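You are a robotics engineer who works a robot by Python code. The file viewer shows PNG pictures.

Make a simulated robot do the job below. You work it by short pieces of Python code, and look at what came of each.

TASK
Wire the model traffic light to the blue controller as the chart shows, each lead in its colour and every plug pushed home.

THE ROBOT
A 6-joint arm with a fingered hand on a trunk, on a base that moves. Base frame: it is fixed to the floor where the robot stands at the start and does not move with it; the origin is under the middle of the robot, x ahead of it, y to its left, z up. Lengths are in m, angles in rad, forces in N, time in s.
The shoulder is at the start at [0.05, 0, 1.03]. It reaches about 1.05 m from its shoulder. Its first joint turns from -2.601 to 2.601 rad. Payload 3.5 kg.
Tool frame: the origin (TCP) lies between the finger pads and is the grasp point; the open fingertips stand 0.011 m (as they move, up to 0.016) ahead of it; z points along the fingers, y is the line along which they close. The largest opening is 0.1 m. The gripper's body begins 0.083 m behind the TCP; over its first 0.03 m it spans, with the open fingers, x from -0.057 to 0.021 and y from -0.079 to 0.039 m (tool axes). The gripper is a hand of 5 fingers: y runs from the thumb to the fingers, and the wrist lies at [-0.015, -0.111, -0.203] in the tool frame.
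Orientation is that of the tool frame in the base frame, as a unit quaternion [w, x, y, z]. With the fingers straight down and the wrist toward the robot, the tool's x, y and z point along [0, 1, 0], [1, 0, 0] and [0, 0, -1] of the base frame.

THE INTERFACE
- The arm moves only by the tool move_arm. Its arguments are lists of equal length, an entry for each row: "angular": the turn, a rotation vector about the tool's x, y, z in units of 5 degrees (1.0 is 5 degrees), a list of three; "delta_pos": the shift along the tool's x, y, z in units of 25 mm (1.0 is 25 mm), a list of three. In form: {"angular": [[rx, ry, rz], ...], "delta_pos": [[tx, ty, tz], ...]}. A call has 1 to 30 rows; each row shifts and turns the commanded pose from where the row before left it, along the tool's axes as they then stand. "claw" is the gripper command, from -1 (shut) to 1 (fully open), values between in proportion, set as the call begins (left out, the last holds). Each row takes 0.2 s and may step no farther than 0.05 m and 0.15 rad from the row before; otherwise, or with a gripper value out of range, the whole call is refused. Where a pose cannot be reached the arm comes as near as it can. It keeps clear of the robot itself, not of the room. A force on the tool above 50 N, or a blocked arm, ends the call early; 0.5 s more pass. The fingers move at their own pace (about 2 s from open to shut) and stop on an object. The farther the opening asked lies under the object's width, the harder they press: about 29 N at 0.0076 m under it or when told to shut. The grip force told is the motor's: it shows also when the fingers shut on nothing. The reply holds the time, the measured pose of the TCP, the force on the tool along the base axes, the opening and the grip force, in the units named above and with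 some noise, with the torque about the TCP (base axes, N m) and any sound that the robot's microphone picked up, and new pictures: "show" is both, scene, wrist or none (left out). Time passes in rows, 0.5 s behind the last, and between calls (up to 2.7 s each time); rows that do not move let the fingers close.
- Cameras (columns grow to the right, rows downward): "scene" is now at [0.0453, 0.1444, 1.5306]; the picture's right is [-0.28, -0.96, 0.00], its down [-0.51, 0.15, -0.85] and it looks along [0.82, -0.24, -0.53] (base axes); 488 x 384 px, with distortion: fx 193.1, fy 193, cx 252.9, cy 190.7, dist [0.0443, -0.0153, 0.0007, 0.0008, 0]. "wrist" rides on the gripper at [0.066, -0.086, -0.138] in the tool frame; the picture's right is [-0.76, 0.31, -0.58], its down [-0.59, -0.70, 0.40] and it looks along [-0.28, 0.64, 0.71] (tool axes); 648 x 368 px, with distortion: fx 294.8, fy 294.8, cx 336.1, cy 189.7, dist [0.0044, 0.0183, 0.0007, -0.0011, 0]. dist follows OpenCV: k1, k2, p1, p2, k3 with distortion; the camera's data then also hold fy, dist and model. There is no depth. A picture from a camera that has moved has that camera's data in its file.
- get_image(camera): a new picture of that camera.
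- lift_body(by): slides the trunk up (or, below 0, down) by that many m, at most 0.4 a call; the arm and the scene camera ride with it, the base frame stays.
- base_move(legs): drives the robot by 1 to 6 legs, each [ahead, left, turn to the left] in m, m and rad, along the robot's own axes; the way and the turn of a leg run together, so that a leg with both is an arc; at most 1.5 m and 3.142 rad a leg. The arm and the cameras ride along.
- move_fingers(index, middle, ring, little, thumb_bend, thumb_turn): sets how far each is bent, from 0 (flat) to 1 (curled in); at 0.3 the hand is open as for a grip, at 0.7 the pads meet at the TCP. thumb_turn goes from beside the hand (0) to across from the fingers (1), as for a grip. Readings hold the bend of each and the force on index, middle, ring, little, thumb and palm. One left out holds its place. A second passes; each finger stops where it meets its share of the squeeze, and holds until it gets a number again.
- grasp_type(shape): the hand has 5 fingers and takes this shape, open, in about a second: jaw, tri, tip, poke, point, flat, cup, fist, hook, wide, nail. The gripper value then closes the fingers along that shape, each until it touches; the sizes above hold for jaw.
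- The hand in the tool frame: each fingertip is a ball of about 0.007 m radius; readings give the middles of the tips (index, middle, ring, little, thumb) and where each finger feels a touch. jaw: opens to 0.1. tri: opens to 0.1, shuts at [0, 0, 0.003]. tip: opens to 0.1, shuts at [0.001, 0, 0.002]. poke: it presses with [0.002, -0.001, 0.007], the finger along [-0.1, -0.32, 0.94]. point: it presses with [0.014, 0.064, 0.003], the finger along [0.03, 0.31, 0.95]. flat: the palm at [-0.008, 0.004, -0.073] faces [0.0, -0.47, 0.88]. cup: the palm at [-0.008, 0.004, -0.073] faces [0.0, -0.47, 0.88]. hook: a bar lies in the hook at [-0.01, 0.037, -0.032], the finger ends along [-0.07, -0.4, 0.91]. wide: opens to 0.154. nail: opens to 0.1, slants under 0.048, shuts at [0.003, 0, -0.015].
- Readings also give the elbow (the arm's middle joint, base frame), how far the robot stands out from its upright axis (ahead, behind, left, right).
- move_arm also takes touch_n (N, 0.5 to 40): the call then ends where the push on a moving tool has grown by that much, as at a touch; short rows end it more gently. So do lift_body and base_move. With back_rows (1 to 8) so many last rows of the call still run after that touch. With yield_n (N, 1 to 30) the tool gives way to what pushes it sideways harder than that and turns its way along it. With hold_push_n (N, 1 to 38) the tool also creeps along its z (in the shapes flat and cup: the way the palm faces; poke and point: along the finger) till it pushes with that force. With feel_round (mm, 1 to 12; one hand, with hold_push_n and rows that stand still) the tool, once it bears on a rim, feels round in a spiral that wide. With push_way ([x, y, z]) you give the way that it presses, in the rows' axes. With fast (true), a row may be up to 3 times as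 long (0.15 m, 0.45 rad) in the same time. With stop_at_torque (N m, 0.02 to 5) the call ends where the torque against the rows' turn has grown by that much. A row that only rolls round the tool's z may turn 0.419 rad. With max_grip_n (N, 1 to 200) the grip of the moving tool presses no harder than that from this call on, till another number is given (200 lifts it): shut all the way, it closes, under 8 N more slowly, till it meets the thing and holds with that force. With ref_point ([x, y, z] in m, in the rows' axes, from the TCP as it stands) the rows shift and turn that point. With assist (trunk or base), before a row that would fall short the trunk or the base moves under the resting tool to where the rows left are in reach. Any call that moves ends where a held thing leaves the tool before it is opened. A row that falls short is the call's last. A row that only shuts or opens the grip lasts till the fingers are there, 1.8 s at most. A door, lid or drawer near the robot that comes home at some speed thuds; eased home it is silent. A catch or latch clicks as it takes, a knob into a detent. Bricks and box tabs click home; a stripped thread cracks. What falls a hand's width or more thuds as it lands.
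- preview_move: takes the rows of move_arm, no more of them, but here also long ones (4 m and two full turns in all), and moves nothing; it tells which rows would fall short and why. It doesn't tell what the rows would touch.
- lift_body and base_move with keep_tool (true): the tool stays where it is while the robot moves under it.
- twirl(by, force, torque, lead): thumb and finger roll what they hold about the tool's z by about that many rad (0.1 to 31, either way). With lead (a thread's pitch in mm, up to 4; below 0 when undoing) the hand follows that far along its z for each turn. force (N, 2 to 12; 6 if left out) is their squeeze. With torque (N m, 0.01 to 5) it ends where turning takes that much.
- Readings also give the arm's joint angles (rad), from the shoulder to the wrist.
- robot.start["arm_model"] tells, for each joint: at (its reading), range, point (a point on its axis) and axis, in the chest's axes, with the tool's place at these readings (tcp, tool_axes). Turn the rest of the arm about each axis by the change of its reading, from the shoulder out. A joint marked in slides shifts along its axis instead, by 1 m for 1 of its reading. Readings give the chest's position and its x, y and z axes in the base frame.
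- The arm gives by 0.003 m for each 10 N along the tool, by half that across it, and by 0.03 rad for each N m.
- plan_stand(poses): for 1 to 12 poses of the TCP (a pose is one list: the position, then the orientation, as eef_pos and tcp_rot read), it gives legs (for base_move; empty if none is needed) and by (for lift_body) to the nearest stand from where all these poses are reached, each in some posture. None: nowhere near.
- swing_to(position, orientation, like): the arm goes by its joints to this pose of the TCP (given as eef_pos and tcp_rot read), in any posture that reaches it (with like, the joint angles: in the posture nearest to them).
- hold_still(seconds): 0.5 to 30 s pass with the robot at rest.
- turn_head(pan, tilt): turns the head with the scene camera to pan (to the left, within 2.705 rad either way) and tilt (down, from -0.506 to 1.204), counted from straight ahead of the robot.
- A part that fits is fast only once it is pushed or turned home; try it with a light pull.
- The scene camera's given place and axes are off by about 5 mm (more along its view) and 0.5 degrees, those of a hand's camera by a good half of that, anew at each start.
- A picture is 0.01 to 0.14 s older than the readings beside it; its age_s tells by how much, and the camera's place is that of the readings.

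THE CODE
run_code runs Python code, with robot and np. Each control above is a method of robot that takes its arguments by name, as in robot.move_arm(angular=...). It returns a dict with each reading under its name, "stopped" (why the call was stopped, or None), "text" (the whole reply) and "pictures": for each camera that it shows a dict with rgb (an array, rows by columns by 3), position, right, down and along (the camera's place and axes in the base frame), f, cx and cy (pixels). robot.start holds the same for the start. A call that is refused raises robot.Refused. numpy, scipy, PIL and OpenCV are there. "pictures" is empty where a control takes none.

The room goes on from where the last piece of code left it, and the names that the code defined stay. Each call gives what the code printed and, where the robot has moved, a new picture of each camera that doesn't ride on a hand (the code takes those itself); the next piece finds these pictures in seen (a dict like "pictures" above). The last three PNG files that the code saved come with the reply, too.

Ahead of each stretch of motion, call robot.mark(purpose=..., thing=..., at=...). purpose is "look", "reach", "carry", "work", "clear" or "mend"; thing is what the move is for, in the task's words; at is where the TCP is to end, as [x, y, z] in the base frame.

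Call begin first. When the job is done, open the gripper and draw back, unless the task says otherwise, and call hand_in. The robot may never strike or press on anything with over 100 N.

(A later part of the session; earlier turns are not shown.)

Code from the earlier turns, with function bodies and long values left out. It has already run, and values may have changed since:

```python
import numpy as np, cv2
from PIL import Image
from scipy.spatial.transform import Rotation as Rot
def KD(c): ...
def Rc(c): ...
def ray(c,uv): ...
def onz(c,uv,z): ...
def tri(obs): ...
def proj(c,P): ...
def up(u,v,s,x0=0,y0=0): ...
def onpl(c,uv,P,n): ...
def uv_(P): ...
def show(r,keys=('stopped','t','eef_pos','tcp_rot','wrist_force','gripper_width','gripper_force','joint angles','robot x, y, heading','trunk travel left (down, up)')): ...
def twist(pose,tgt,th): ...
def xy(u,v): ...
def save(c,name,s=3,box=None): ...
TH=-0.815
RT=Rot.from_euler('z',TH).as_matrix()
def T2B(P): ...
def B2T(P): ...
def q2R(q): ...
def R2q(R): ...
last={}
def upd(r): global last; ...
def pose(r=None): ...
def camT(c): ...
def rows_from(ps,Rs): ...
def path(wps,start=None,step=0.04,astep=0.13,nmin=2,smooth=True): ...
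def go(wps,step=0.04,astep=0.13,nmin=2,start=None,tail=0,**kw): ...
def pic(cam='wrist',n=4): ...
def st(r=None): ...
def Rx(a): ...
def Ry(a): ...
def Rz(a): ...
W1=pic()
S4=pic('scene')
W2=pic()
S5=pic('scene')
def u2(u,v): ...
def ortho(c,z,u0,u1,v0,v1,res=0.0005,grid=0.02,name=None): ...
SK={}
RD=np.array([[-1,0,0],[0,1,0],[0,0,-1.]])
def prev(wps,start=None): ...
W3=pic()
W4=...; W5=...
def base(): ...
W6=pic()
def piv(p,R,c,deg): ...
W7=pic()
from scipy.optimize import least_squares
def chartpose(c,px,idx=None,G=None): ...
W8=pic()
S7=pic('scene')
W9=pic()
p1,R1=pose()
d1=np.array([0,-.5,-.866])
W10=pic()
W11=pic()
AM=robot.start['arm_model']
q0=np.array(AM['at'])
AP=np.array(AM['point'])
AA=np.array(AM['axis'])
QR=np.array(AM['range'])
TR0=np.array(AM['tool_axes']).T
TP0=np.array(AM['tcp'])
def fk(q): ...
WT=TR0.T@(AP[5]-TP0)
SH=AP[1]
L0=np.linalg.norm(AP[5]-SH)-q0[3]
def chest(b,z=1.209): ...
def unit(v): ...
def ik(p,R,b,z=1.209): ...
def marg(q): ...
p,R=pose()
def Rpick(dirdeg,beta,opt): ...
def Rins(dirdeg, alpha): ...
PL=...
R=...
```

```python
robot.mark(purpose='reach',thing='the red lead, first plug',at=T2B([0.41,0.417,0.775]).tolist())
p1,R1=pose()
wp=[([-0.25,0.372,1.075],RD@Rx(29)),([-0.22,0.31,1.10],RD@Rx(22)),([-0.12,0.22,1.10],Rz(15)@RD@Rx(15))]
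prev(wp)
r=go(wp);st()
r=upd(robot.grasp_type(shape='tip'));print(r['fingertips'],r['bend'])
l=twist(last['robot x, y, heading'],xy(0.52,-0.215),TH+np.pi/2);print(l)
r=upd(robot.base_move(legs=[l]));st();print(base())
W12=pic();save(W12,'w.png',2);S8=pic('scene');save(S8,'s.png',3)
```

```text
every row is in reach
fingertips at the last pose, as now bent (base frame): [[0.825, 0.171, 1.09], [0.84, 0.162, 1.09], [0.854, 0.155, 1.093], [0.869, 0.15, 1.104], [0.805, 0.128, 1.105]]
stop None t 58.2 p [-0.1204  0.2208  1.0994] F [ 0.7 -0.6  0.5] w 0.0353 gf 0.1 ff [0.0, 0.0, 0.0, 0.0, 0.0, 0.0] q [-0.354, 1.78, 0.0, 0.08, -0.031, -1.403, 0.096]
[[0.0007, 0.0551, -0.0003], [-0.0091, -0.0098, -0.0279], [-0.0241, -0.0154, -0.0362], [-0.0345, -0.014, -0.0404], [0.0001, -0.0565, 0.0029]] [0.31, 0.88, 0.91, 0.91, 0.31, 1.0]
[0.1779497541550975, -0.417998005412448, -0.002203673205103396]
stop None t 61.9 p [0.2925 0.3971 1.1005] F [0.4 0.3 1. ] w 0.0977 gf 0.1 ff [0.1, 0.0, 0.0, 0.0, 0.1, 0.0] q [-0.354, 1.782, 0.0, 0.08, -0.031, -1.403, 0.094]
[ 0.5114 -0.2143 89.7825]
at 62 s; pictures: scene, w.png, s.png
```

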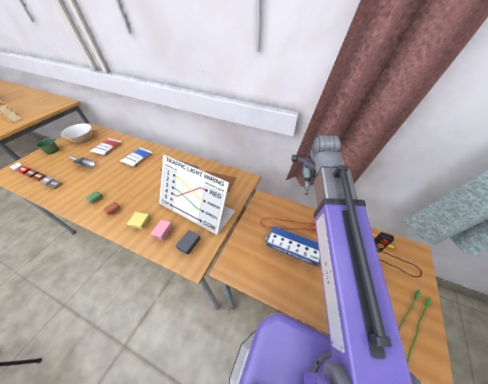

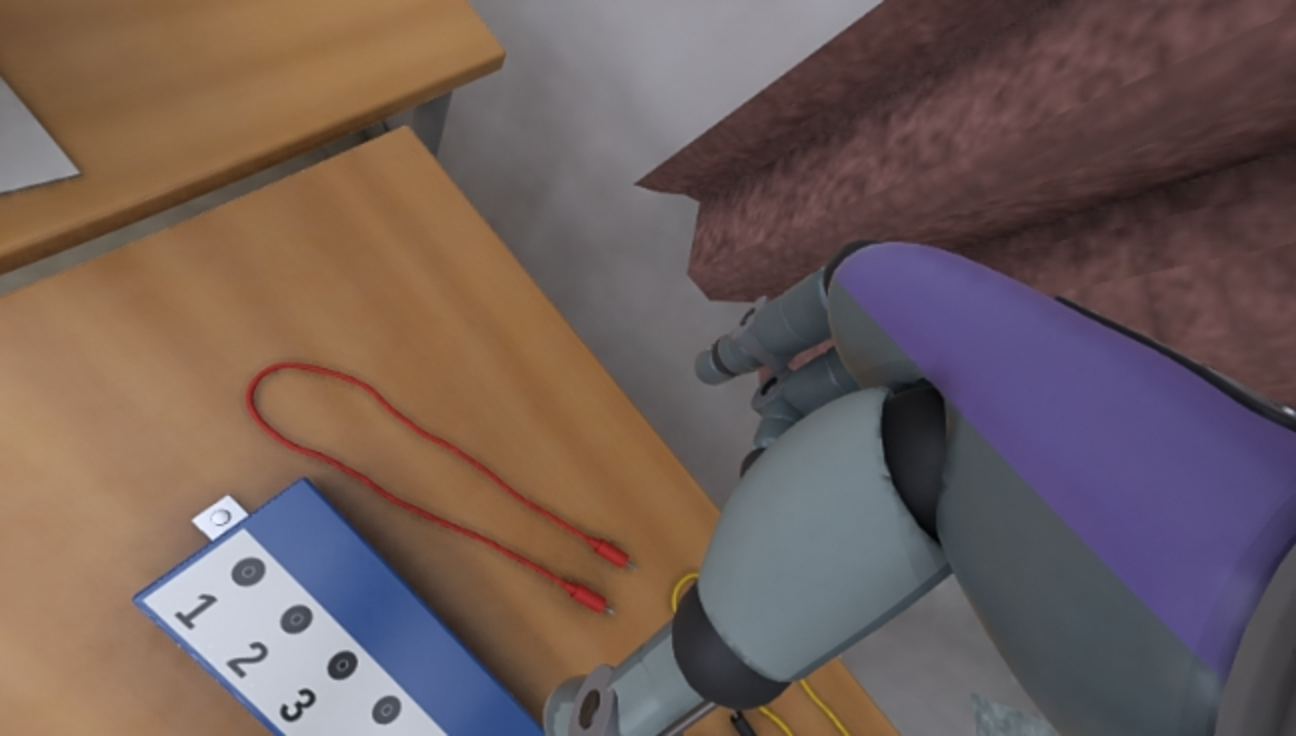

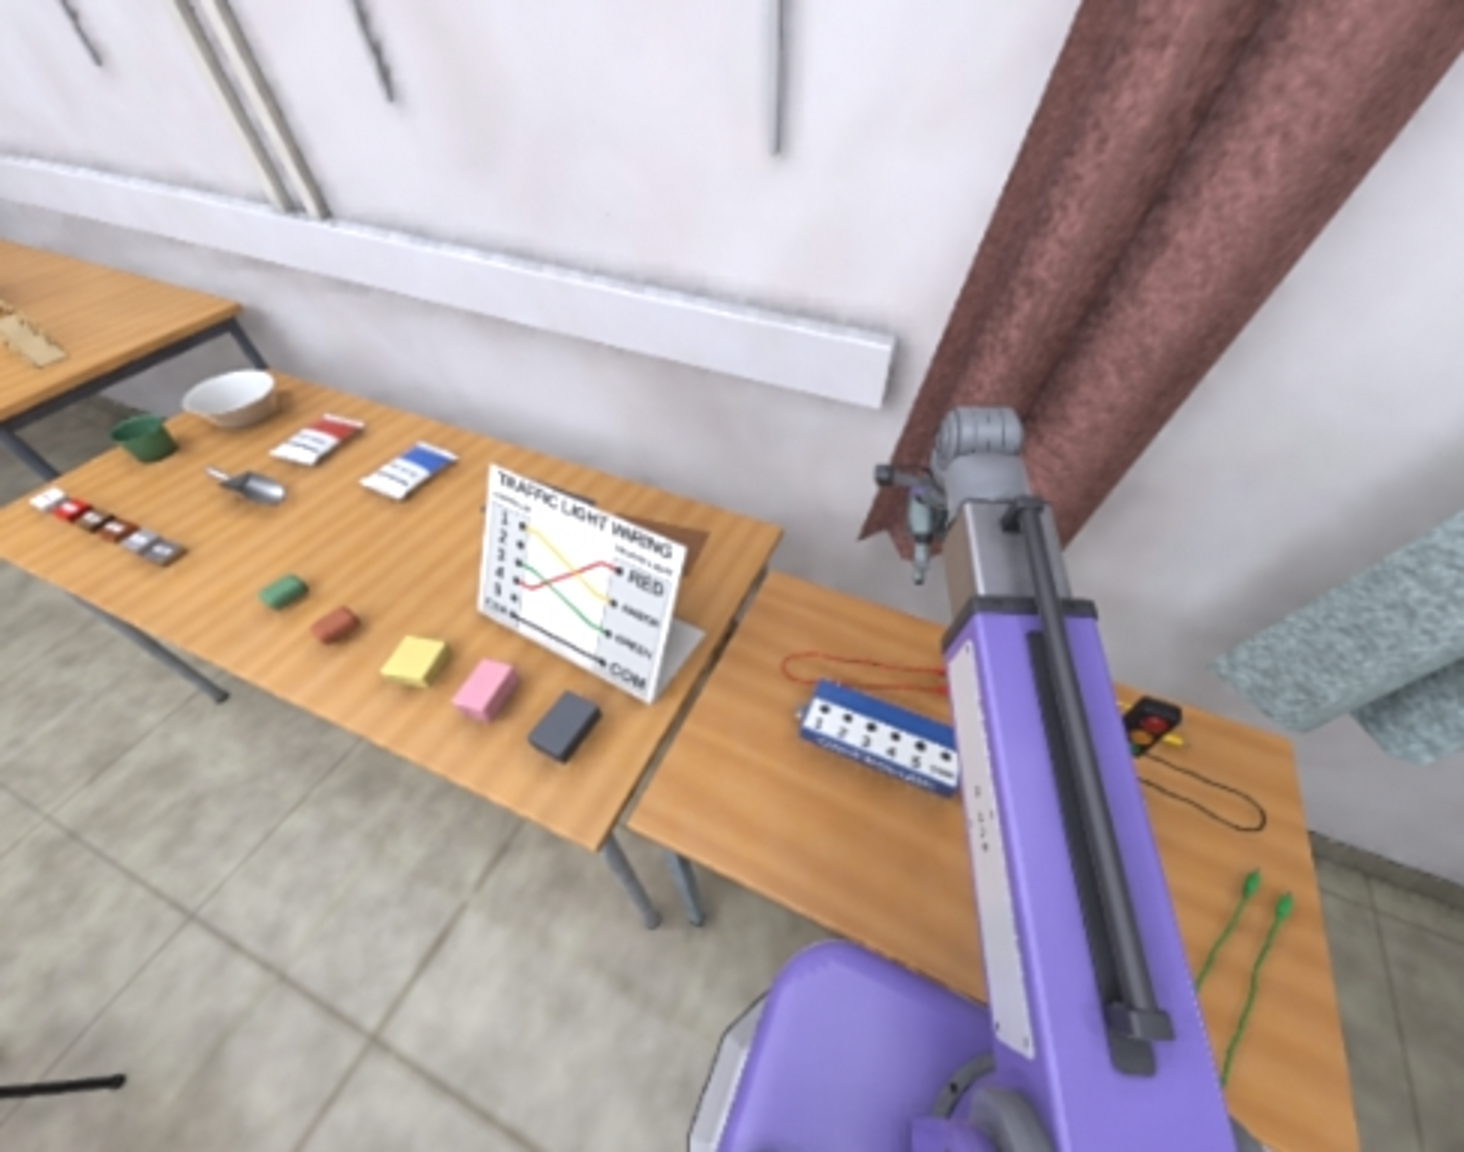

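```python
def camtool(c):
    p,R=c['pose'];d=dict(c);d['position']=R.T@(c['position']-p)
    for k in('right','down','along'): d[k]=R.T@c[k]
    return d
for c in(W1,W2,W3,W12): d=camtool(c);print(d['position'],d['right'],d['along'])
d=camtool(W12)
print('PIP',onpl(d,u2(768,389),[-0.002,0,0],np.array([1,0,0])),'DIP',onpl(d,u2(752,462),[-0.004,0,0],np.array([1,0,0])),'idxPIP',onpl(d,u2(748,316),[0.014,0,0],np.array([1,0,0])))
print(proj(d,last['fingertips'])*2+.5)
def findsock(c,P,rad=0.012):
    z=P[2]
    for it in range(3):
        res=0.0002;im=ortho(c,z,P[0]-rad,P[0]+rad,P[1]-rad,P[1]+rad,res,0).astype(float)
        g=im.mean(2);n=g.shape[0];yy,xx=np.mgrid[:g.shape[0],:g.shape[1]]
        rr=np.hypot(xx-rad/res,yy-rad/res)*res
        hi=np.percentile(g[(rr>0.0098)&(rr<rad)],60);lo=np.median(g[(rr<0.006)&(rr>.004)])
        m=np.clip((hi-g)/(hi-lo),0,1);m=np.clip((m-.3)/.4,0,1);m[rr<0.005]=1;m[rr>rad]=0
        P=np.array([P[0]-rad+(m*xx).sum()/m.sum()*res,P[1]+rad-(m*yy).sum()/m.sum()*res,z])
    return proj(c,P),P,np.sqrt(m.sum()/np.pi)*res
OBS=[]
def addsock(c,names,verbose=True):
    for k in names:
        uv,P,rr=findsock(cor(c),SK[k]);OBS.append((c,k,uv))
        if verbose: print(k,uv.round(1),((P-SK[k])*1000).round(1),round(rr*1000,2))
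HE=np.zeros(6)
def cor(c,he=None):
    he=HE if he is None else he
    if 'corr' in c or c['f']<250: return c
    R=Rc(c);d=dict(c);d['position']=c['position']+R@he[3:];R2=R@Rot.from_rotvec(he[:3]).as_matrix()
    d['right'],d['down'],d['along']=R2.T;d['corr']=1;return d
addsock(W1,['COM','RED','AMB','GRN','COMt']);addsock(W2,['1','2','3','4','5','COM','RED','AMB','GRN'])
addsock(W3,['1','2','3','4','5']);addsock(W4,['1','2','3','4','5']);addsock(W6,['1','2','3','4','5']);addsock(W7,['4','5','COM']);addsock(W12,['1','2','3','4'])
save(W12,'w.png',8,(270,110,470,368))
```

```text
[ 0.0678 -0.0879 -0.1381] [-0.758   0.3058 -0.5761] [-0.281   0.6439  0.7116]
[ 0.0673 -0.0866 -0.1379] [-0.7567  0.3084 -0.5764] [-0.2827  0.6407  0.7139]
[ 0.0684 -0.0871 -0.1391] [-0.7574  0.306  -0.5769] [-0.2842  0.6409  0.7131]
[ 0.0676 -0.0868 -0.1373] [-0.7551  0.3071 -0.5791] [-0.2838  0.6431  0.7112]
PIP [-0.002   0.0275 -0.0328] DIP [-0.004  0.003 -0.032] idxPIP [ 0.014   0.0416 -0.0367]
[[714.4656 364.4619]
 [753.1896 518.6127]
 [817.0999 556.9867]
 [872.3917 577.0985]
 [581.7536 701.8689]]
COM [ 11.7 111.7] [-1.2 -0.1  0. ] 8.4
RED [148.  148.9] [ 0.2 -0.   0. ] 7.89
AMB [180.2 157.8] [0.1 0.1 0. ] 7.83
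GRN [210.  165.9] [0.2 0.2 0. ] 7.79
COMt [237.7 173.5] [0.2 0.2 0. ] 7.72
1 [ 67.6 111.5] [ 0.4 -0.   0. ] 7.96
2 [100.5 132.8] [0.2 0.1 0. ] 7.91
3 [130.6 152.5] [ 0.5 -0.   0. ] 7.9
4 [158.5 171. ] [0.  0.5 0. ] 7.93
5 [184.7 188.3] [ 0.  -0.1  0. ] 7.93
COM [209.4 204.7] [-0.1 -0.   0. ] 7.86
RED [283.4 254.3] [-0.2 -0.3  0. ] 7.83
AMB [303.  267.5] [-0.5 -0.3  0. ] 7.8
GRN [321.8 280.1] [-0.4 -0.3  0. ] 7.71
1 [213.5 101.4] [-2.6  0.2  0. ] 7.89
2 [240.3 120.8] [-2.8  0.4  0. ] 7.86
3 [265.4 138.9] [-2.5  0.3  0. ] 7.83
4 [289.1 156. ] [-3.   1.1  0. ] 7.78
5 [311.6 172.3] [-2.8  0.5  0. ] 7.77
1 [229.2  65.7] [-2.3 -0.8  0. ] 7.82
2 [259.3  89.2] [-2.8 -0.7  0. ] 7.78
3 [287.4 111. ] [-2.7 -0.8  0. ] 7.81
4 [313.7 131.3] [-3.4 -0.2  0. ] 7.76
5 [338.4 150.5] [-3.6 -0.8  0. ] 7.73
1 [230.8  67.2] [-2.5 -0.7  0. ] 7.85
2 [260.5  90.3] [-2.9 -0.6  0. ] 7.78
3 [288.1 111.8] [-2.7 -0.6  0. ] 7.81
4 [314.  131.9] [-3.1 -0.   0. ] 7.82
5 [338.4 150.9] [-3.1 -0.6  0. ] 7.79
4 [290.2 150.5] [-4.7 -2.2  0. ] 7.69
5 [309.3 164.6] [-4.6 -2.7  0. ] 7.66
COM [327.6 178.1] [-4.7 -2.7  0. ] 7.67
1 [123.9 285.4] [-2.8  0.5  0. ] 7.99
2 [147.9 309.2] [-3.   0.6  0. ] 7.94
3 [170.8 332.2] [-2.7  0.4  0. ] 7.87
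4 [192.9 354.5] [-3.1  1.   0. ] 7.92
at 62 s; pictures: none, as the robot has not moved
```

```python
CN=['1','2','3','4','5','COM'];TN=['RED','AMB','GRN','COMt']
def socks(x):
    d={}
    for i,k in enumerate(CN): d[k]=np.array([x[0]+i*x[3]*np.cos(x[4]),x[1]+i*x[3]*np.sin(x[4]),x[2]])
    for i,k in enumerate(TN): d[k]=np.array([x[5]+i*x[3]*np.cos(x[7]),x[6]+i*x[3]*np.sin(x[7]),x[2]+x[8]])
    return d
XS=np.array([.2318,.28,.814,.0395,-.012,.5623,.276,-.012,0.])
def ba(verbose=True,sp=0.0005,sr=0.002):
    global HE,XS
    cams=[];
    for c,k,uv in OBS:
        if not any(c is d for d in cams): cams.append(c)
    grp=[[(k,uv) for c,k,uv in OBS if c is d] for d in cams]
    def f(x):
        he=x[:6];S=socks(x[6:15]);out=[he[:3]/0.006,he[3:]/0.003,[x[14]/0.0005]]
        for i,(c,g) in enumerate(zip(cams,grp)):
            e=x[15+6*i:21+6*i];out+= [e[:3]/sr,e[3:]/sp]
            out.append(((np.atleast_2d(proj(cor(c,he+e),[S[k] for k,_ in g]))-np.array([uv for _,uv in g]))/0.25).ravel())
        return np.concatenate(out)
    s=least_squares(f,np.r_[HE,XS,np.zeros(6*len(cams))],x_scale=0.001)
    HE=s.x[:6];XS=s.x[6:15];SK.update(socks(XS))
    cov=np.linalg.inv(s.jac.T@s.jac);sd=np.sqrt(np.diag(cov))
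    if verbose:
        print('chi2',2*s.cost,len(s.fun)-len(s.x),'HE rot',np.degrees(HE[:3]),'t',HE[3:]*1000,'sd',np.degrees(sd[:3]),sd[3:6]*1000);print(XS,sd[6:9]*1000)
        print(np.round(s.x[15:].reshape(-1,6)*1000,1))
ba()
```

```text
chi2 13.287267659855543 64 HE rot [-0.0323  0.2571  0.1128] t [ 0.4584 -0.2275  1.2176] sd [0.2078 0.1501 0.1433] [2.3228 2.1513 2.2741]
[ 0.2303  0.2826  0.807   0.0399 -0.0138  0.5653  0.2779 -0.0136 -0.0003] [2.362  2.496  2.9073]
[[-1.2  1.8  0.5 -0.1  0.   0.4]
 [ 2.  -1.6 -0.7  0.1 -0.2 -0.6]
 [-0.6 -1.   0.4 -0.1  0.1  0.1]
 [-0.1  0.   0.4  0.1  0.1 -0.2]
 [-0.2 -0.3  0.5 -0.1 -0.   0.2]
 [-0.7  1.2  0.1  0.1  0.1  0. ]
 [ 0.7  0.4 -1.   0.1  0.   0.1]]
at 62 s; pictures: none, as the robot has not moved
```

```python
ZT=0.765
HS=[(0.001,0.017,0.002,.007),(0.004,0.026,-0.015,.008),(0.006,0.033,-0.035,.009),(0.008,0.028,-0.055,.01),(0.01,0.022,-0.075,.014),
(-0.011,0.0275,-0.033,.009),(-0.011,0.003,-0.028,.008),(-0.009,-0.01,-0.028,.007),(-0.028,0.024,-0.035,.009),(-0.026,0,-0.033,.008),(-0.045,0.018,-0.045,.009),(-0.039,0,-0.04,.008),
(0,-0.018,0.003,.007),(0,-0.028,-0.018,.01),(0,-0.035,-0.04,.012),(0.002,-0.035,-0.065,.018),(0,-0.035,-0.09,.022)]
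HS+=[(x,y,z,.022) for x in(0.002,-0.017,-0.036) for y,z in((0.012,-0.085),(-0.012,-0.105),(-0.035,-0.115))]
HS+=[(-0.015,-0.055,-0.13,.035),(-0.015,-0.08,-0.16,.04),(*WT,.054),(0.069,-0.092,-0.145,.02),(0.04,-0.085,-0.15,.014)]
HS=np.array(HS);HN=['idx']*5+['mid']*3+['ring']*2+['lit']*2+['thumb']*5+['palm']*9+['adp','adp','wrist','cam','brk']
BOX=dict(table=([0.01,0,0.7],[0.94,0.56,ZT]),ctrl=([0.203,0.233,0.7],[0.458,0.33,0.811]),tlb=([0.538,0.23,0.7],[0.711,0.33,0.811]),pole=([0.618,0.312,0.8],[0.629,0.324,0.96]),head=([0.602,0.296,0.945],[0.647,0.329,1.05]),
 chart=([-0.47,0.22,0.7],[-0.03,0.42,1.04]),curt=([0.14,0.65,0.7],[0.48,0.9,2]),curt2=([0.8,0.63,0.7],[1.3,0.9,2]))
def sdf(P,lo,hi):
    d=np.maximum(np.array(lo)-P,P-np.array(hi));return np.linalg.norm(np.maximum(d,0),axis=-1)+np.minimum(d.max(-1),0)
def zc(): return last['chest position'][2]
def clear(p,R,b=None,z=None,skip=()):
    b=base() if b is None else b;z=z or zc()
    c,Q=chest(b,z);sh=c+Q@SH;w=p+R@WT
    P=np.vstack([p+HS[:,:3]@R.T,[w+(sh-w)*t for t in np.linspace(0.05,1,20)]]);rr=np.r_[HS[:,3],np.full(20,.05)];nm=HN+['link']*20
    out=[]
    for k,(lo,hi) in BOX.items():
        if k in skip: continue
        d=sdf(P,lo,hi)-rr;i=d.argmin();out.append((round(float(d[i]),3),k,nm[i]))
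    return sorted(out)
def fkT(q,b=None,z=None):
    b=base() if b is None else b;c,Q=chest(b,z or zc());p,R=fk(q);return c+Q@p,Q@R
def ikn(p,R,b=None,z=None,q7=None):
    q=ik(np.array(p,float),R,base() if b is None else b,z or zc())[0]
    if q7 is not None: q[6]+=2*np.pi*np.round((q7-q[6])/(2*np.pi))
    return q
from scipy.interpolate import PchipInterpolator
def jplan(vias,step=0.04,astep=0.135,b=None,z=None,start=None,verbose=True):
    """vias: (p,R[,q7 hint]); smooth in joint space; returns poses"""
    p0,R0=start or pose()
    qs=[ikn(p0,R0,b,z,None if start else last['joint angles'][6])]+[ikn(v[0],v[1],b,z,v[2] if len(v)>2 else None) for v in vias]
    qs=np.array(qs);PP=[fkT(q,b,z) for q in qs]
    L=[max(np.linalg.norm(PP[i+1][0]-PP[i][0])/step,Rot.from_matrix(PP[i][1].T@PP[i+1][1]).magnitude()/astep,abs(qs[i+1,6]-qs[i,6])/astep*.7,.2) for i in range(len(qs)-1)]
    S=np.r_[0,np.cumsum(L)];f=PchipInterpolator(S,qs)
    ss=np.linspace(0,S[-1],160);Q=f(ss);F=[fkT(q,b,z) for q in Q]
    dl=[max(np.linalg.norm(F[i+1][0]-F[i][0])/step,Rot.from_matrix(F[i][1].T@F[i+1][1]).magnitude()/astep,np.abs(Q[i+1,4:]-Q[i,4:]).max()/0.2) for i in range(len(Q)-1)]
    C=np.r_[0,np.cumsum(dl)];n=int(np.ceil(C[-1]))+1;wg=np.ones(n)
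    if n>3: wg[0]=wg[-1]=.5
    sq=np.interp(np.r_[0,np.cumsum(wg)]/wg.sum()*C[-1],C,ss);Q=f(sq);F=[fkT(q,b,z) for q in Q]
    ps=np.array([x[0] for x in F]);Rs=np.array([x[1] for x in F])
    if verbose:
        cl=[clear(p,R,b,z) for p,R in zip(ps,Rs)];best={}
        for i,c in enumerate(cl):
            for d,k,nm in c:
                if k not in best or d<best[k][0]: best[k]=(d,k,nm,i)
        print('rows',n,'margin',round(min(marg(q) for q in Q),3),'min|q6|',np.abs(Q[:,5]).min().round(2),'zmin',ps[:,2].min().round(3),'clear',sorted(best.values())[:5]);print('  vias q',np.round(qs[:,[0,1,3,4,5,6]],2).tolist())
    return ps,Rs
def run(pl,tail=0,**kw):
    ang,dp=rows_from(*pl);ang+=[[0,0,0]]*tail;dp+=[[0,0,0]]*tail
    while len(ang)>30:
        r=upd(robot.move_arm(angular=ang[:30],delta_pos=dp[:30],**kw))
        if r['stopped']: return r
        ang,dp=ang[30:],dp[30:]
    return upd(robot.move_arm(angular=ang,delta_pos=dp,**kw))
def pv(pl):
    a,d=rows_from(*pl)
    if len(a)>30:
        idx=np.unique(np.r_[np.arange(0,len(a)+1,2),len(a)]);a,d=rows_from(pl[0][idx],pl[1][idx])
    print(robot.preview_move(angular=a,delta_pos=d)['text'].split('fingertips')[0])
for k in('rA','rB'):
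    P,d=PL[k];R=Rpick(d,33,'A')
    for dz in(0,.03,.06): q=ikn(np.array(P)+[0,0,dz-.004],R);print(k,dz,q.round(2),round(marg(q),2),clear(np.array(P)+[0,0,dz-.003],R)[:3])
for k in('4','RED'):
    for d in(-30,-20,-10,0,10):
        R=Rins(d,57);P=SK[k]+[0,0,.017];q=ikn(P,R);print(k,d,q.round(2),round(marg(q),2),round(marg(ikn(P+[0,0,.04],R)),2),clear(P,R)[:3])
```

```text
rA 0 [-0.36  1.2   0.    0.28 -0.4  -1.94 -2.83] 0.07 [(-0.003, 'table', 'thumb'), (0.037, 'ctrl', 'palm'), (0.1, 'curt', 'wrist')]
rA 0.03 [-0.36  1.23  0.    0.27 -0.41 -1.97 -2.85] 0.04 [(0.027, 'table', 'thumb'), (0.046, 'ctrl', 'ring'), (0.1, 'curt', 'wrist')]
rA 0.06 [-0.36  1.27  0.    0.26 -0.42 -2.01 -2.87] 0.0 [(0.056, 'ctrl', 'ring'), (0.057, 'table', 'thumb'), (0.1, 'curt', 'wrist')]
rB 0 [-0.35  1.22  0.    0.31 -0.41 -1.95 -2.84] 0.06 [(-0.003, 'table', 'thumb'), (0.062, 'curt', 'wrist'), (0.075, 'ctrl', 'palm')]
rB 0.03 [-0.35  1.25  0.    0.3  -0.41 -1.98 -2.86] 0.02 [(0.027, 'table', 'thumb'), (0.062, 'curt', 'wrist'), (0.083, 'ctrl', 'palm')]
rB 0.06 [-0.35  1.29  0.    0.29 -0.42 -2.02 -2.88] -0.01 [(0.057, 'table', 'thumb'), (0.062, 'curt', 'wrist'), (0.09, 'ctrl', 'ring')]
4 -30 [-0.7   1.13  0.    0.14 -0.95 -1.77  0.99] 0.24 0.2 [(0.004, 'ctrl', 'idx'), (0.05, 'table', 'idx'), (0.13, 'chart', 'wrist')]
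4 -20 [-0.73  1.11  0.    0.11 -1.02 -1.65  0.93] 0.36 0.32 [(0.004, 'ctrl', 'idx'), (0.05, 'table', 'idx'), (0.136, 'chart', 'wrist')]
4 -10 [-0.75  1.09  0.    0.08 -1.09 -1.52  0.89] 0.42 0.33 [(0.004, 'ctrl', 'idx'), (0.05, 'table', 'idx'), (0.148, 'chart', 'wrist')]
4 0 [-0.77  1.06  0.    0.05 -1.16 -1.39  0.85] 0.27 0.18 [(0.004, 'ctrl', 'idx'), (0.05, 'table', 'idx'), (0.17, 'chart', 'wrist')]
4 10 [-0.78  1.03  0.    0.02 -1.24 -1.24  0.83] 0.12 0.03 [(0.004, 'ctrl', 'idx'), (0.05, 'table', 'idx'), (0.176, 'tlb', 'thumb')]
RED -30 [-0.32  1.04  0.    0.04 -1.13 -1.44  0.89] 0.21 0.11 [(0.004, 'tlb', 'idx'), (0.014, 'ctrl', 'cam'), (0.041, 'pole', 'idx')]
RED -20 [-0.34  1.01  0.    0.01 -1.2  -1.3   0.87] 0.06 -0.04 [(0.004, 'tlb', 'idx'), (0.014, 'ctrl', 'cam'), (0.042, 'pole', 'idx')]
RED -10 [-0.34  0.97  0.   -0.02 -1.3  -1.15  0.86] -0.08 -0.19 [(0.004, 'tlb', 'idx'), (0.018, 'ctrl', 'cam'), (0.045, 'pole', 'idx')]
RED 0 [-0.32  0.93  0.   -0.04 -1.41 -0.99  0.87] -0.22 -0.33 [(0.004, 'tlb', 'idx'), (0.038, 'ctrl', 'cam'), (0.047, 'pole', 'idx')]
RED 10 [-0.28  0.88  0.   -0.07 -1.57 -0.81  0.91] -0.34 -0.46 [(0.004, 'tlb', 'idx'), (0.044, 'ctrl', 'idx'), (0.05, 'pole', 'idx')]
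at 62 s; pictures: none, as the robot has not moved
```

```python
def lean(R,d,deg): return Rot.from_rotvec(Rz(d)@np.array([1.,0,0])*np.radians(deg)).as_matrix()@R
P,d=PL['rA'];P=np.array([P[0]+.001,P[1],0.771])
v1=([0.34,0.40,0.98],lean(Rpick(275,12,'A'),275,18),-1.4)
v2=([0.39,0.415,0.87],lean(Rpick(345,28,'A'),345,14),-2.5)
v3=(P+[0,0,.035],Rpick(d,33,'A'),-2.85)
pl=jplan([v1,v2,v3]);pv(pl)
```

```text
rows 24 margin 0.032 min|q6| 1.41 zmin 0.806 clear [(0.032, 'table', 'thumb', 24), (0.046, 'ctrl', 'ring', 24), (0.089, 'curt', 'wrist', 19), (0.128, 'tlb', 'idx', 24), (0.178, 'head', 'link', 14)]
  vias q [[-0.36, 1.78, 0.08, -0.03, -1.41, 0.1], [-0.21, 1.56, 0.16, 0.36, -1.68, -1.33], [-0.31, 1.37, 0.24, -0.1, -1.95, -2.37], [-0.36, 1.24, 0.26, -0.41, -1.98, -2.85]]
would fall short: row 9, 10, 11, 12, 13, 14, 15, 16, 17, 18, 19, 20, 21, 22, 23, 24 (row 9: the arm would meet the robot's body; short by 0.01 m and 0.105 rad; another posture of the arm reaches the last pose; with assist the robot looks for a place from which the rows are in reach)
at 62 s; pictures: scene
```

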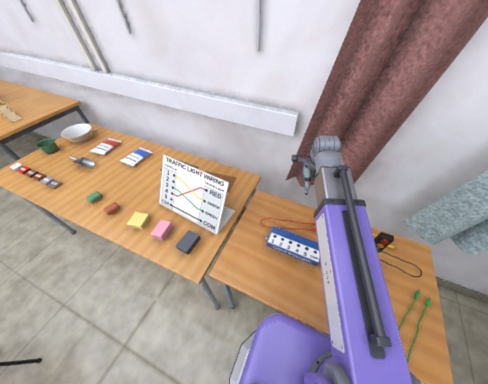

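```python
print([ikn(pl[0][i],pl[1][i]).round(2)[4:] for i in(7,8,9)])
def viaq(p,q567,b=None,z=None):
    """pose with the TCP at p and these wrist joints"""
    def f(x): return fkT(np.r_[x[0],x[1],0,x[2],q567],b,z)[0]-p
    s=least_squares(f,[0,1.4,.15]);return (np.array(p,float),fkT(np.r_[s.x[0],s.x[1],0,s.x[2],q567],b,z)[1],q567[2])
BE=37
v1=viaq([0.35,0.43,1.0],[-0.05,-1.22,-0.8])
v2=viaq([0.40,0.43,0.89],[-0.2,-1.25,-2.0])
v2b=viaq([0.41,0.42,0.84],[-0.38,-1.65,-2.65])
v3=(P+[0,0,.035],Rpick(d,BE,'A'),-2.85)
pl=jplan([v1,v2,v2b,v3]);pv(pl)
```

```text
[array([ 0.31, -1.58, -0.84]), array([ 0.34, -1.61, -0.98]), array([ 0.35, -1.64, -1.12])]
rows 28 margin 0.018 min|q6| 1.22 zmin 0.806 clear [(0.032, 'table', 'thumb', 28), (0.045, 'ctrl', 'ring', 26), (0.103, 'curt', 'wrist', 28), (0.128, 'tlb', 'idx', 26), (0.163, 'head', 'cam', 18)]
  vias q [[-0.36, 1.78, 0.08, -0.03, -1.41, 0.1], [-0.31, 1.6, 0.08, -0.05, -1.22, -0.8], [-0.32, 1.39, 0.1, -0.2, -1.25, -2.0], [-0.37, 1.3, 0.18, -0.38, -1.65, -2.65], [-0.37, 1.23, 0.27, -0.46, -1.99, -2.81]]
every row is in reach
at 62 s; pictures: scene
```

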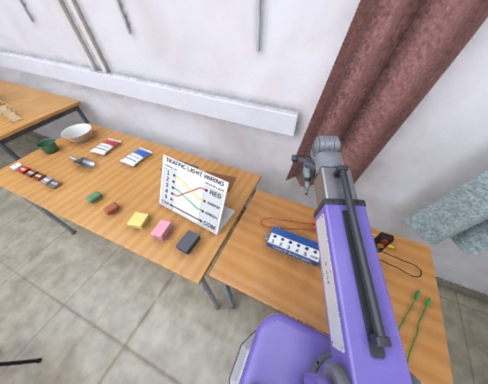

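```python
v3=(P+[0,0,.035],lean(Rpick(d,BE,'A'),d,3),-2.85)
pl=jplan([v1,v2,v2b,v3])
r=run(pl,claw=-0.48);st();print(r['fingertips'],zc())
p,R=pose();print('err',(p-v3[0])*1000,np.degrees(Rot.from_matrix(R@v3[1].T).as_rotvec()))
W13=pic();save(W13,'w.png',2)
```

```text
rows 27 margin 0.06 min|q6| 1.22 zmin 0.806 clear [(0.032, 'table', 'idx', 27), (0.045, 'ctrl', 'ring', 26), (0.111, 'curt', 'wrist', 27), (0.128, 'tlb', 'idx', 26), (0.163, 'head', 'cam', 18)]
  vias q [[-0.36, 1.78, 0.08, -0.03, -1.41, 0.1], [-0.31, 1.6, 0.08, -0.05, -1.22, -0.8], [-0.32, 1.39, 0.1, -0.2, -1.25, -2.0], [-0.37, 1.3, 0.18, -0.38, -1.65, -2.65], [-0.37, 1.23, 0.26, -0.45, -1.95, -2.79]]
stop None t 67.6 p [0.4152 0.4213 0.8058] F [-0.8  0.2  0.3] w 0.0245 gf 0.1 ff [0.0, 0.0, 0.0, 0.1, 0.0, 0.0] q [-0.368, 1.236, 0.0, 0.26, -0.452, -1.946, -2.794]
[[0.0006, 0.0201, 0.0032], [-0.0084, -0.0124, -0.032], [-0.0229, -0.0172, -0.0406], [-0.033, -0.0162, -0.0491], [0.0002, -0.0213, 0.0033]] 1.2082
err [ 0.2285  3.3235 -0.2   ] [-0.068   0.1562  0.1109]
at 68 s; pictures: scene, w.png
```

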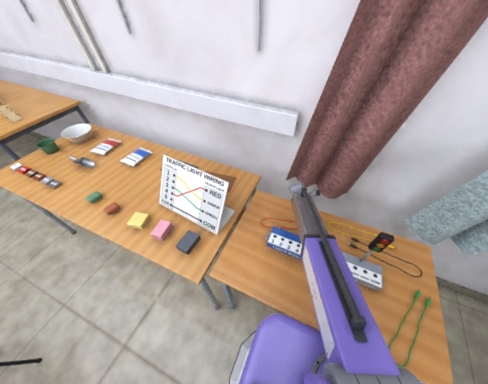

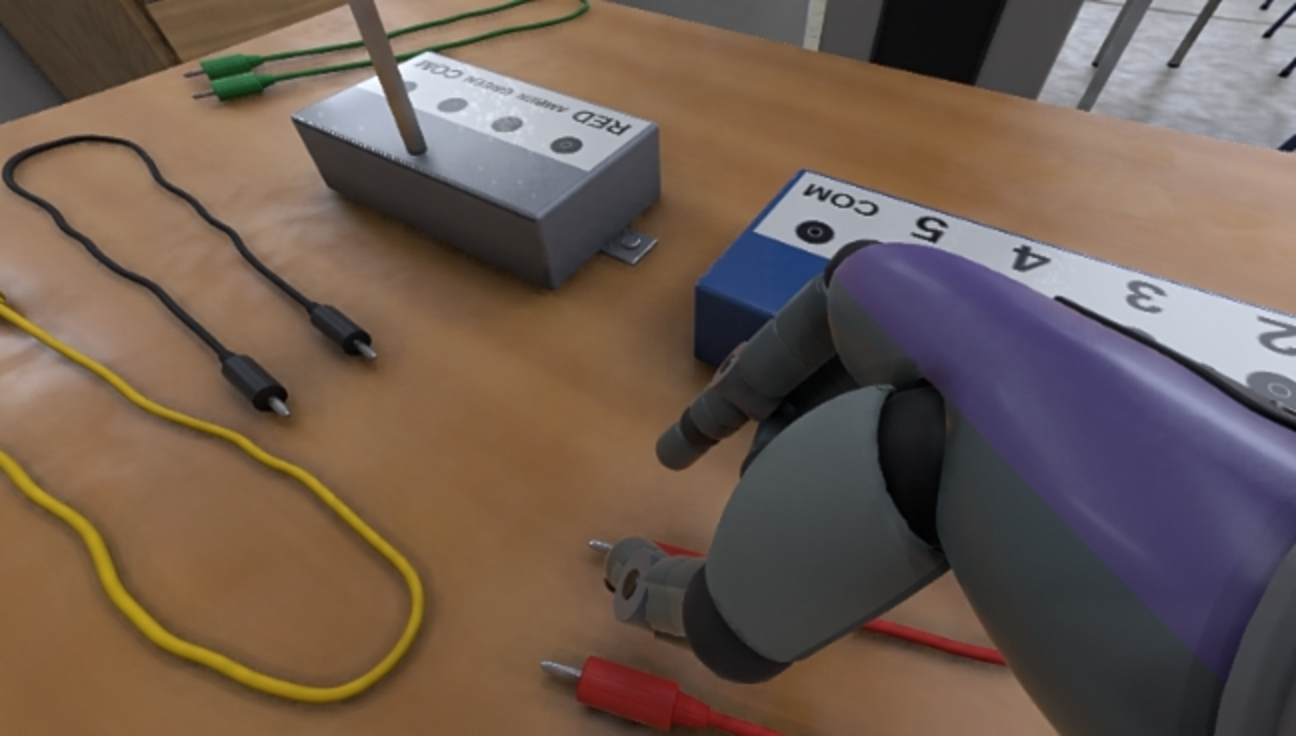

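```python
addsock(W13,['COM','RED','AMB','GRN']);ba()
ZP=0.769
ims=[ortho(cor(c),ZP,0.375,0.45,0.40,0.48,0.000125,0.01) for c in(W2,W4,W12,W13)]
Image.fromarray(np.vstack([np.hstack(ims[:2]),np.hstack(ims[2:])])).save('o1.png')
save(W13,'w.png',8,(255,200,405,368))
```

```text
COM [406.9 115.6] [-4.8  3.2  0. ] 7.91
RED [282.9  72.2] [-6.5  3.3  0. ] 8.05
AMB [253.3  61.7] [-7.1  3.4  0. ] 8.19
GRN [225.8  52.1] [-7.6  3.6  0. ] 8.12
chi2 14.408425828015107 72 HE rot [0.0219 0.251  0.0565] t [-1.1864 -1.268   1.7269] sd [0.1556 0.1375 0.118 ] [0.9421 1.0726 2.0789]
[ 0.2283  0.2827  0.8057  0.04   -0.0125  0.5635  0.2785 -0.0115 -0.0003] [0.8439 0.7754 2.2532]
[[-1.4  1.6  0.2 -0.1  0.1  0.4]
 [ 2.2 -1.4 -0.6  0.1 -0.3 -0.6]
 [-0.6 -0.9  0.3 -0.1  0.1  0.1]
 [-0.1  0.1  0.3  0.1  0.1 -0.2]
 [-0.3 -0.2  0.4 -0.  -0.   0.2]
 [-1.2  1.   0.   0.1  0.1  0.1]
 [ 1.1  0.4 -0.7  0.1 -0.1  0.1]
 [ 0.3 -0.1  0.1 -0.  -0.  -0. ]]
at 68 s; pictures: o1.png, w.png
```

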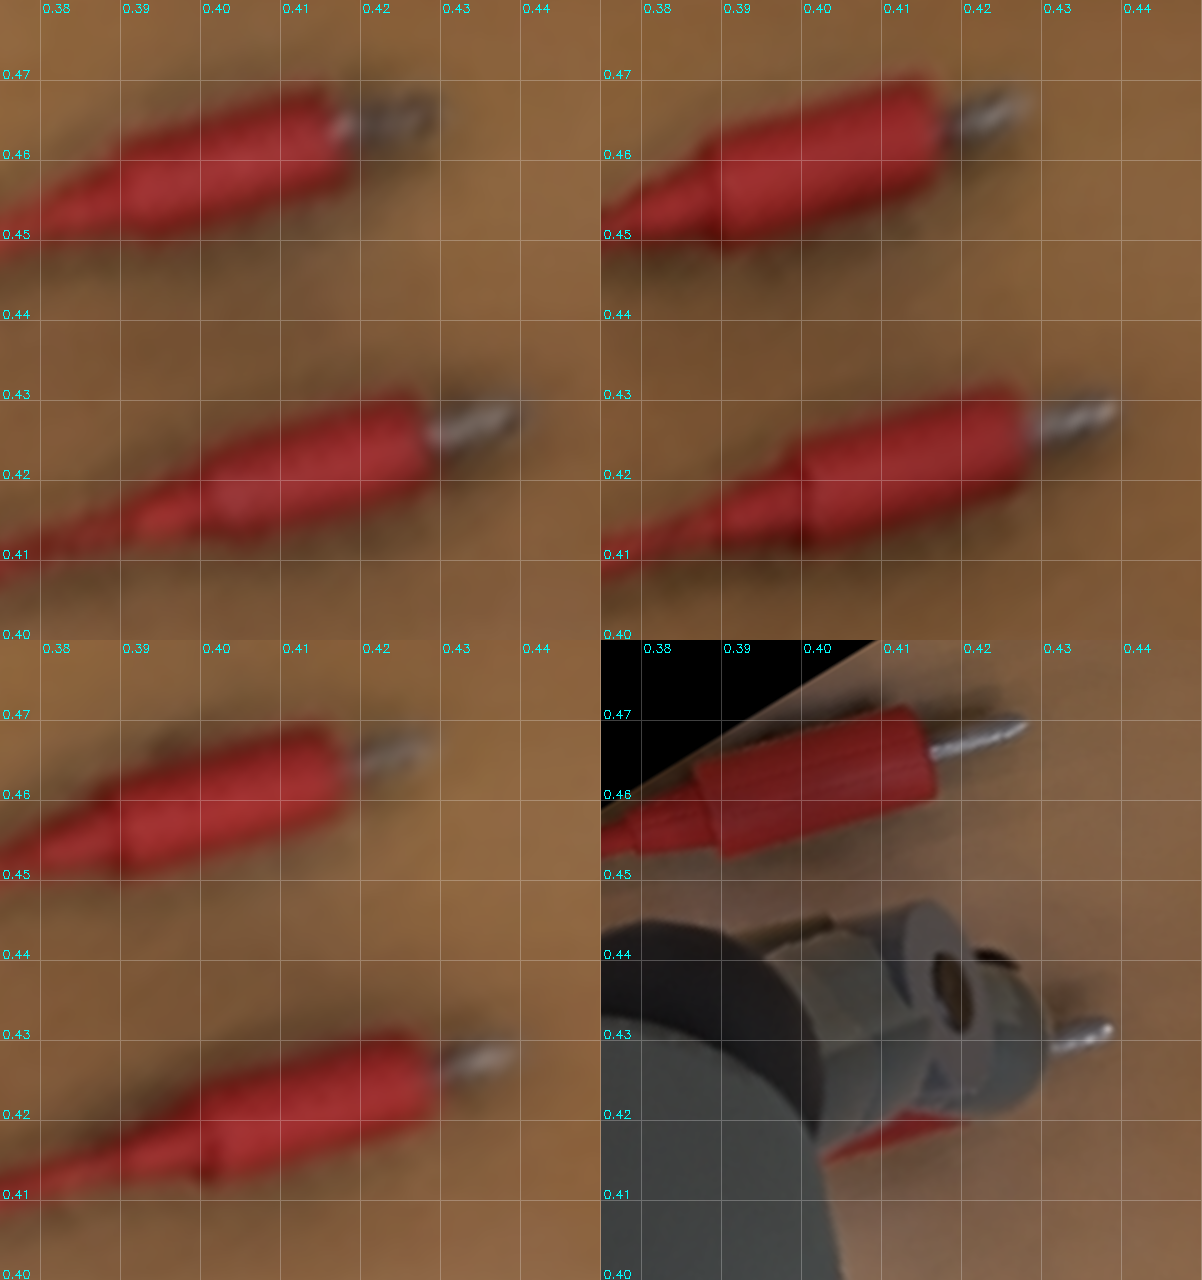

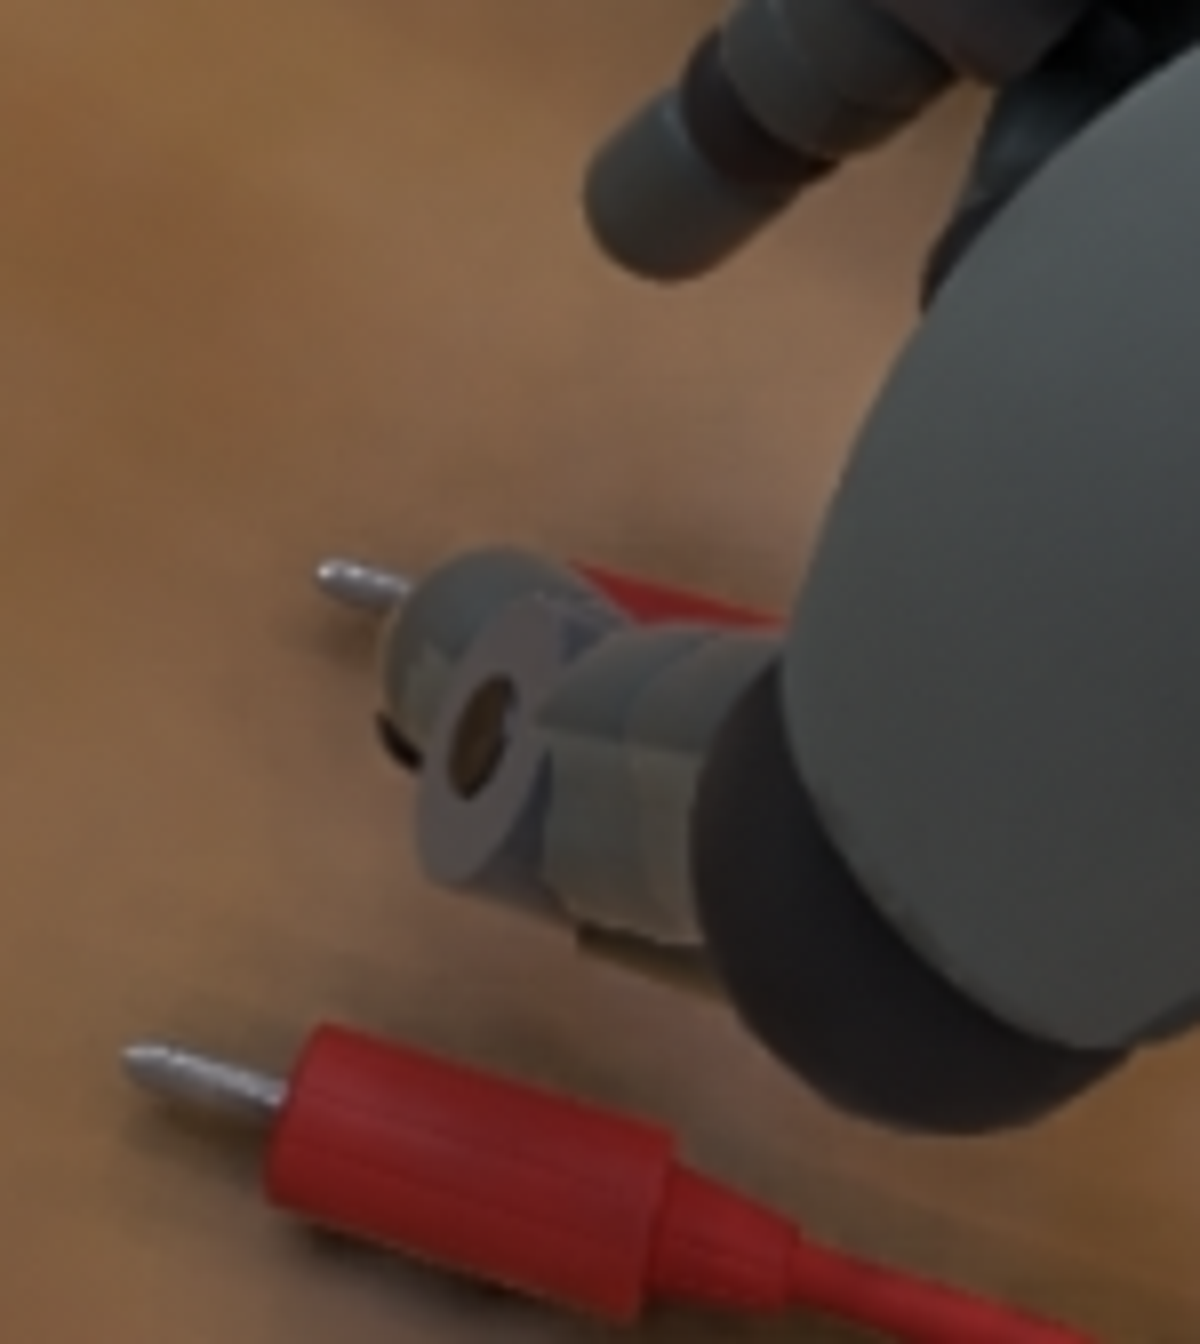

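```python
FREE={'rAt':np.array([.439,.429,.766]),'rBt':np.array([.428,.467,.766])};TOBS=[]
for c,a,b in((W2,(.4398,.4288),(.4295,.4660)),(W4,(.4395,.4292),(.4282,.4670)),(W12,(.4395,.4287),(.4288,.4668))):
    OBS.append((c,'rAt',proj(cor(c),[*a,ZP])));OBS.append((c,'rBt',proj(cor(c),[*b,ZP])))
OBS.append((W13,'rAt',np.array(up(316,571,8,255,200))));OBS.append((W13,'rBt',np.array(up(122,1053,8,255,200))))
W13['tips']=np.array(last['fingertips'])
print(proj(camtool(cor(W13)),W13['tips'][[0,4]]),up(666,201,8,255,200),up(494,658,8,255,200))
TOBS.append((W13,W13['tips'][0],np.array(up(666,201,8,255,200)),0.8));TOBS.append((W13,W13['tips'][4],np.array(up(494,658,8,255,200)),1.5))
ZOBS=[]
def ba(verbose=True,sp=0.0005,sr=0.002):
    global HE,XS
    cams=[]
    for c,k,uv in OBS:
        if not any(c is d for d in cams): cams.append(c)
    grp=[[(k,uv) for c,k,uv in OBS if c is d] for d in cams];fk_=list(FREE);n0=15+3*len(fk_)
    def f(x):
        he=x[:6];S=socks(x[6:15]);S.update({k:x[15+3*i:18+3*i] for i,k in enumerate(fk_)});out=[he[:3]/0.006,he[3:]/0.003,[x[14]/0.0005,(x[9]-.04)/.0001]]
        for i,(c,g) in enumerate(zip(cams,grp)):
            e=x[n0+6*i:n0+6+6*i];out+= [e[:3]/sr,e[3:]/sp]
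            out.append(((np.atleast_2d(proj(cor(c,he+e),[S[k] for k,_ in g]))-np.array([uv for _,uv in g]))/np.array([[.25 if k in SK else .5] for k,_ in g])).ravel())
        for c,X,uv,sg in TOBS: out.append((proj(ctool(he),X)-uv)/sg)
        for k,X,sg in ZOBS: out.append((S[k]-X)/sg)
        return np.concatenate(out)
    s=least_squares(f,np.r_[HE,XS,np.concatenate([FREE[k] for k in fk_]),np.zeros(6*len(cams))],x_scale=0.001)
    HE=s.x[:6];XS=s.x[6:15];SK.update(socks(XS));FREE.update({k:s.x[15+3*i:18+3*i] for i,k in enumerate(fk_)})
    sd=np.sqrt(np.diag(np.linalg.inv(s.jac.T@s.jac)))
    if verbose:
        print('chi2',2*s.cost,len(s.fun)-len(s.x),'HE rot',np.degrees(HE[:3]),'t',HE[3:]*1000,'sd',np.degrees(sd[:3]),sd[3:6]*1000);print(XS,sd[6:9]*1000,FREE)
allc=[W1,W2,W3,W4,W5,W6,W7,W8,W9,W10,W11,W12,W13];ct=[camtool(c) for c in allc]
print(np.array([c['position'] for c in ct])*1000)
CT=dict(ct[0]);CT.pop('rgb')
for k in('position','right','down','along'): CT[k]=np.mean([c[k] for c in ct],0)
def ctool(he=None): return cor(CT,he)
ba()
```

```text
[[337.0648 223.8394]
 [314.2543 284.0005]] (337.8125, 224.6875) (316.3125, 281.8125)
[[  67.829   -87.9086 -138.1411]
 [  67.2511  -86.5979 -137.8817]
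 [  68.4493  -87.1127 -139.1006]
 [  66.7687  -85.3311 -138.293 ]
 [  68.0967  -85.9239 -136.4872]
 [  67.8274  -87.5741 -138.0663]
 [  68.8752  -86.2052 -137.9182]
 [  67.5868  -86.5226 -138.4146]
 [  68.6565  -88.4525 -139.5137]
 [  67.8158  -83.765  -137.8469]
 [  67.4958  -84.9092 -137.4748]
 [  67.56    -86.8378 -137.3416]
 [  65.353   -86.1415 -138.2539]]
chi2 28.255083716561263 87 HE rot [0.1438 0.1437 0.0247] t [-0.0076 -0.7656  1.0464] sd [0.1373 0.1149 0.1123] [0.5463 0.6318 1.7146]
[ 0.2279  0.283   0.8066  0.04   -0.0119  0.5634  0.2789 -0.0104 -0.0003] [0.7334 0.7017 1.7058] {'rAt': array([0.4391, 0.431 , 0.7676]), 'rBt': array([0.4284, 0.4693, 0.7669])}
at 68 s; pictures: none, as the robot has not moved
```

```python
for i in range(4):
    r=robot.get_image(camera='wrist');c=r['pictures']['wrist'];print(r['text'],r['taken'],c['position'],c['along'],c['age_s'])
print(last['text'])
p,R=pose();pf,Rf=fkT(np.array(last['joint angles']));print((p-pf)*1000,np.degrees(Rot.from_matrix(R@Rf.T).as_rotvec()))
```

```text
taken  [ 1.3478 -0.0208  0.9599] [-0.1546 -0.617  -0.7716] 0.109
taken  [ 1.3478 -0.0208  0.9599] [-0.1546 -0.617  -0.7716] 0.109
taken  [ 1.3478 -0.0208  0.9599] [-0.1546 -0.617  -0.7716] 0.109
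taken  [ 1.3478 -0.0208  0.9599] [-0.1546 -0.617  -0.7716] 0.109
t: 67.6
eef_pos: [1.3314, -0.1032, 0.8058]
tcp_rot: [0.065, 0.908, -0.274, 0.31]
wrist_force: [-0.4, 0.7, 0.3]
ft_torque: [0.0, 0.01, 0.02]
gripper_width: 0.0245
gripper_force: 0.1
shape: tip
bend: [0.57, 0.91, 0.94, 0.96, 0.59, 1.0]
finger forces: [0.0, 0.0, 0.0, 0.1, 0.0, 0.0]
fingertips: [[0.0006, 0.0201, 0.0032], [-0.0084, -0.0124, -0.032], [-0.0229, -0.0172, -0.0406], [-0.033, -0.0162, -0.0491], [0.0002, -0.0213, 0.0033]]
joint angles: [-0.368, 1.236, 0.0, 0.26, -0.452, -1.946, -2.794]
elbow: [1.2305, -0.0313, 1.0014]
joints allow a turn about the tool's z of: [5.585, -0.175]
trunk travel left (down, up): [-0.704, 0.006]
robot x, y, heading: [0.9346, -0.6092, 0.752]
stands out: [0.765, 0.335, 0.31, 0.31]
chest position: [0.9348, -0.6086, 1.2082]
chest axes: [[0.7282, 0.6853, -0.001], [-0.6853, 0.7282, -0.0012], [-0.0001, 0.0016, 1.0]]
head pan, tilt: [0.401, 0.848]
[-1.8211  1.0948 -1.0267] [-0.0592 -0.0492  0.1538]
at 68 s; pictures: none, as the robot has not moved
```

```python
RCT=Rc(CT)
def pose_of(c):
    R=Rc(c)@RCT.T;return c['position']-R@CT['position'],R
_pc={}
def pose(r=None):
    if r is not None: return B2T(r['eef_pos']),RT.T@q2R(r['tcp_rot'])
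    if _pc.get('t')!=last['t']:
        c=camT(robot.get_image(camera='wrist')['pictures']['wrist']);_pc.update(t=last['t'],v=pose_of(c))
    return _pc['v'][0].copy(),_pc['v'][1].copy()
def pic(cam='wrist',n=3):
    cs=[robot.get_image(camera=cam)['pictures'][cam] for _ in range(n)]
    c=camT(cs[-1]);c['rgb']=np.mean([x['rgb'].astype(float) for x in cs],0).round().astype(np.uint8)
    c['pose']=pose_of(c) if cam=='wrist' else pose();c['tips']=np.array(last['fingertips']);c['rd']=pose(last);return c
def st(r=None):
    r=r or last;p,R=pose()
    print('stop',r['stopped'] and r['stopped'][:70],'t',r['t'],'p',p,'rd',((pose(r)[0]-p)*1000).round(1),'F',np.round(np.array(r.get('mean force',r['wrist_force']))@RT,1),'w',r['gripper_width'],'gf',r['gripper_force'],'ff',r.get('finger forces'),'q',r['joint angles'])
    s=[l for l in r['text'].split('\n') if l.split(':')[0] not in KEYS]
    if s: print('   ',s)
KEYS=set(robot.start.keys())|{'mean force','touch',"joints allow a turn about the tool's z of"}
PC=np.array([0.0004,-0.0005,0.003])
d=15.3;a=Rz(d)@np.array([1.,0,0]);Rp=Rpick(d,BE,'A')
G=FREE['rAt']-0.029*a;G[2]=0.7655
tp=G-Rp@PC
r=go([(tp+[0,0,.018],Rp),(tp+[0,0,.008],Rp)],step=0.012);st()
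W14=pic();save(W14,'w.png',8,(255,200,405,330));print((pose()[0]-tp)*1000)
```

```text
stop None t 68.8 p [0.4076 0.4216 0.7764] rd [ 2.  -0.7  0.3] F [-0.2  1.1  0.3] w 0.0245 gf 0.0 ff [0.1, 0.0, 0.1, 0.1, 0.0, 0.0] q [-0.377, 1.197, 0.0, 0.279, -0.459, -1.946, -2.812]
[-1.6077 -0.7072  8.7073]
at 69 s; pictures: scene, w.png
```

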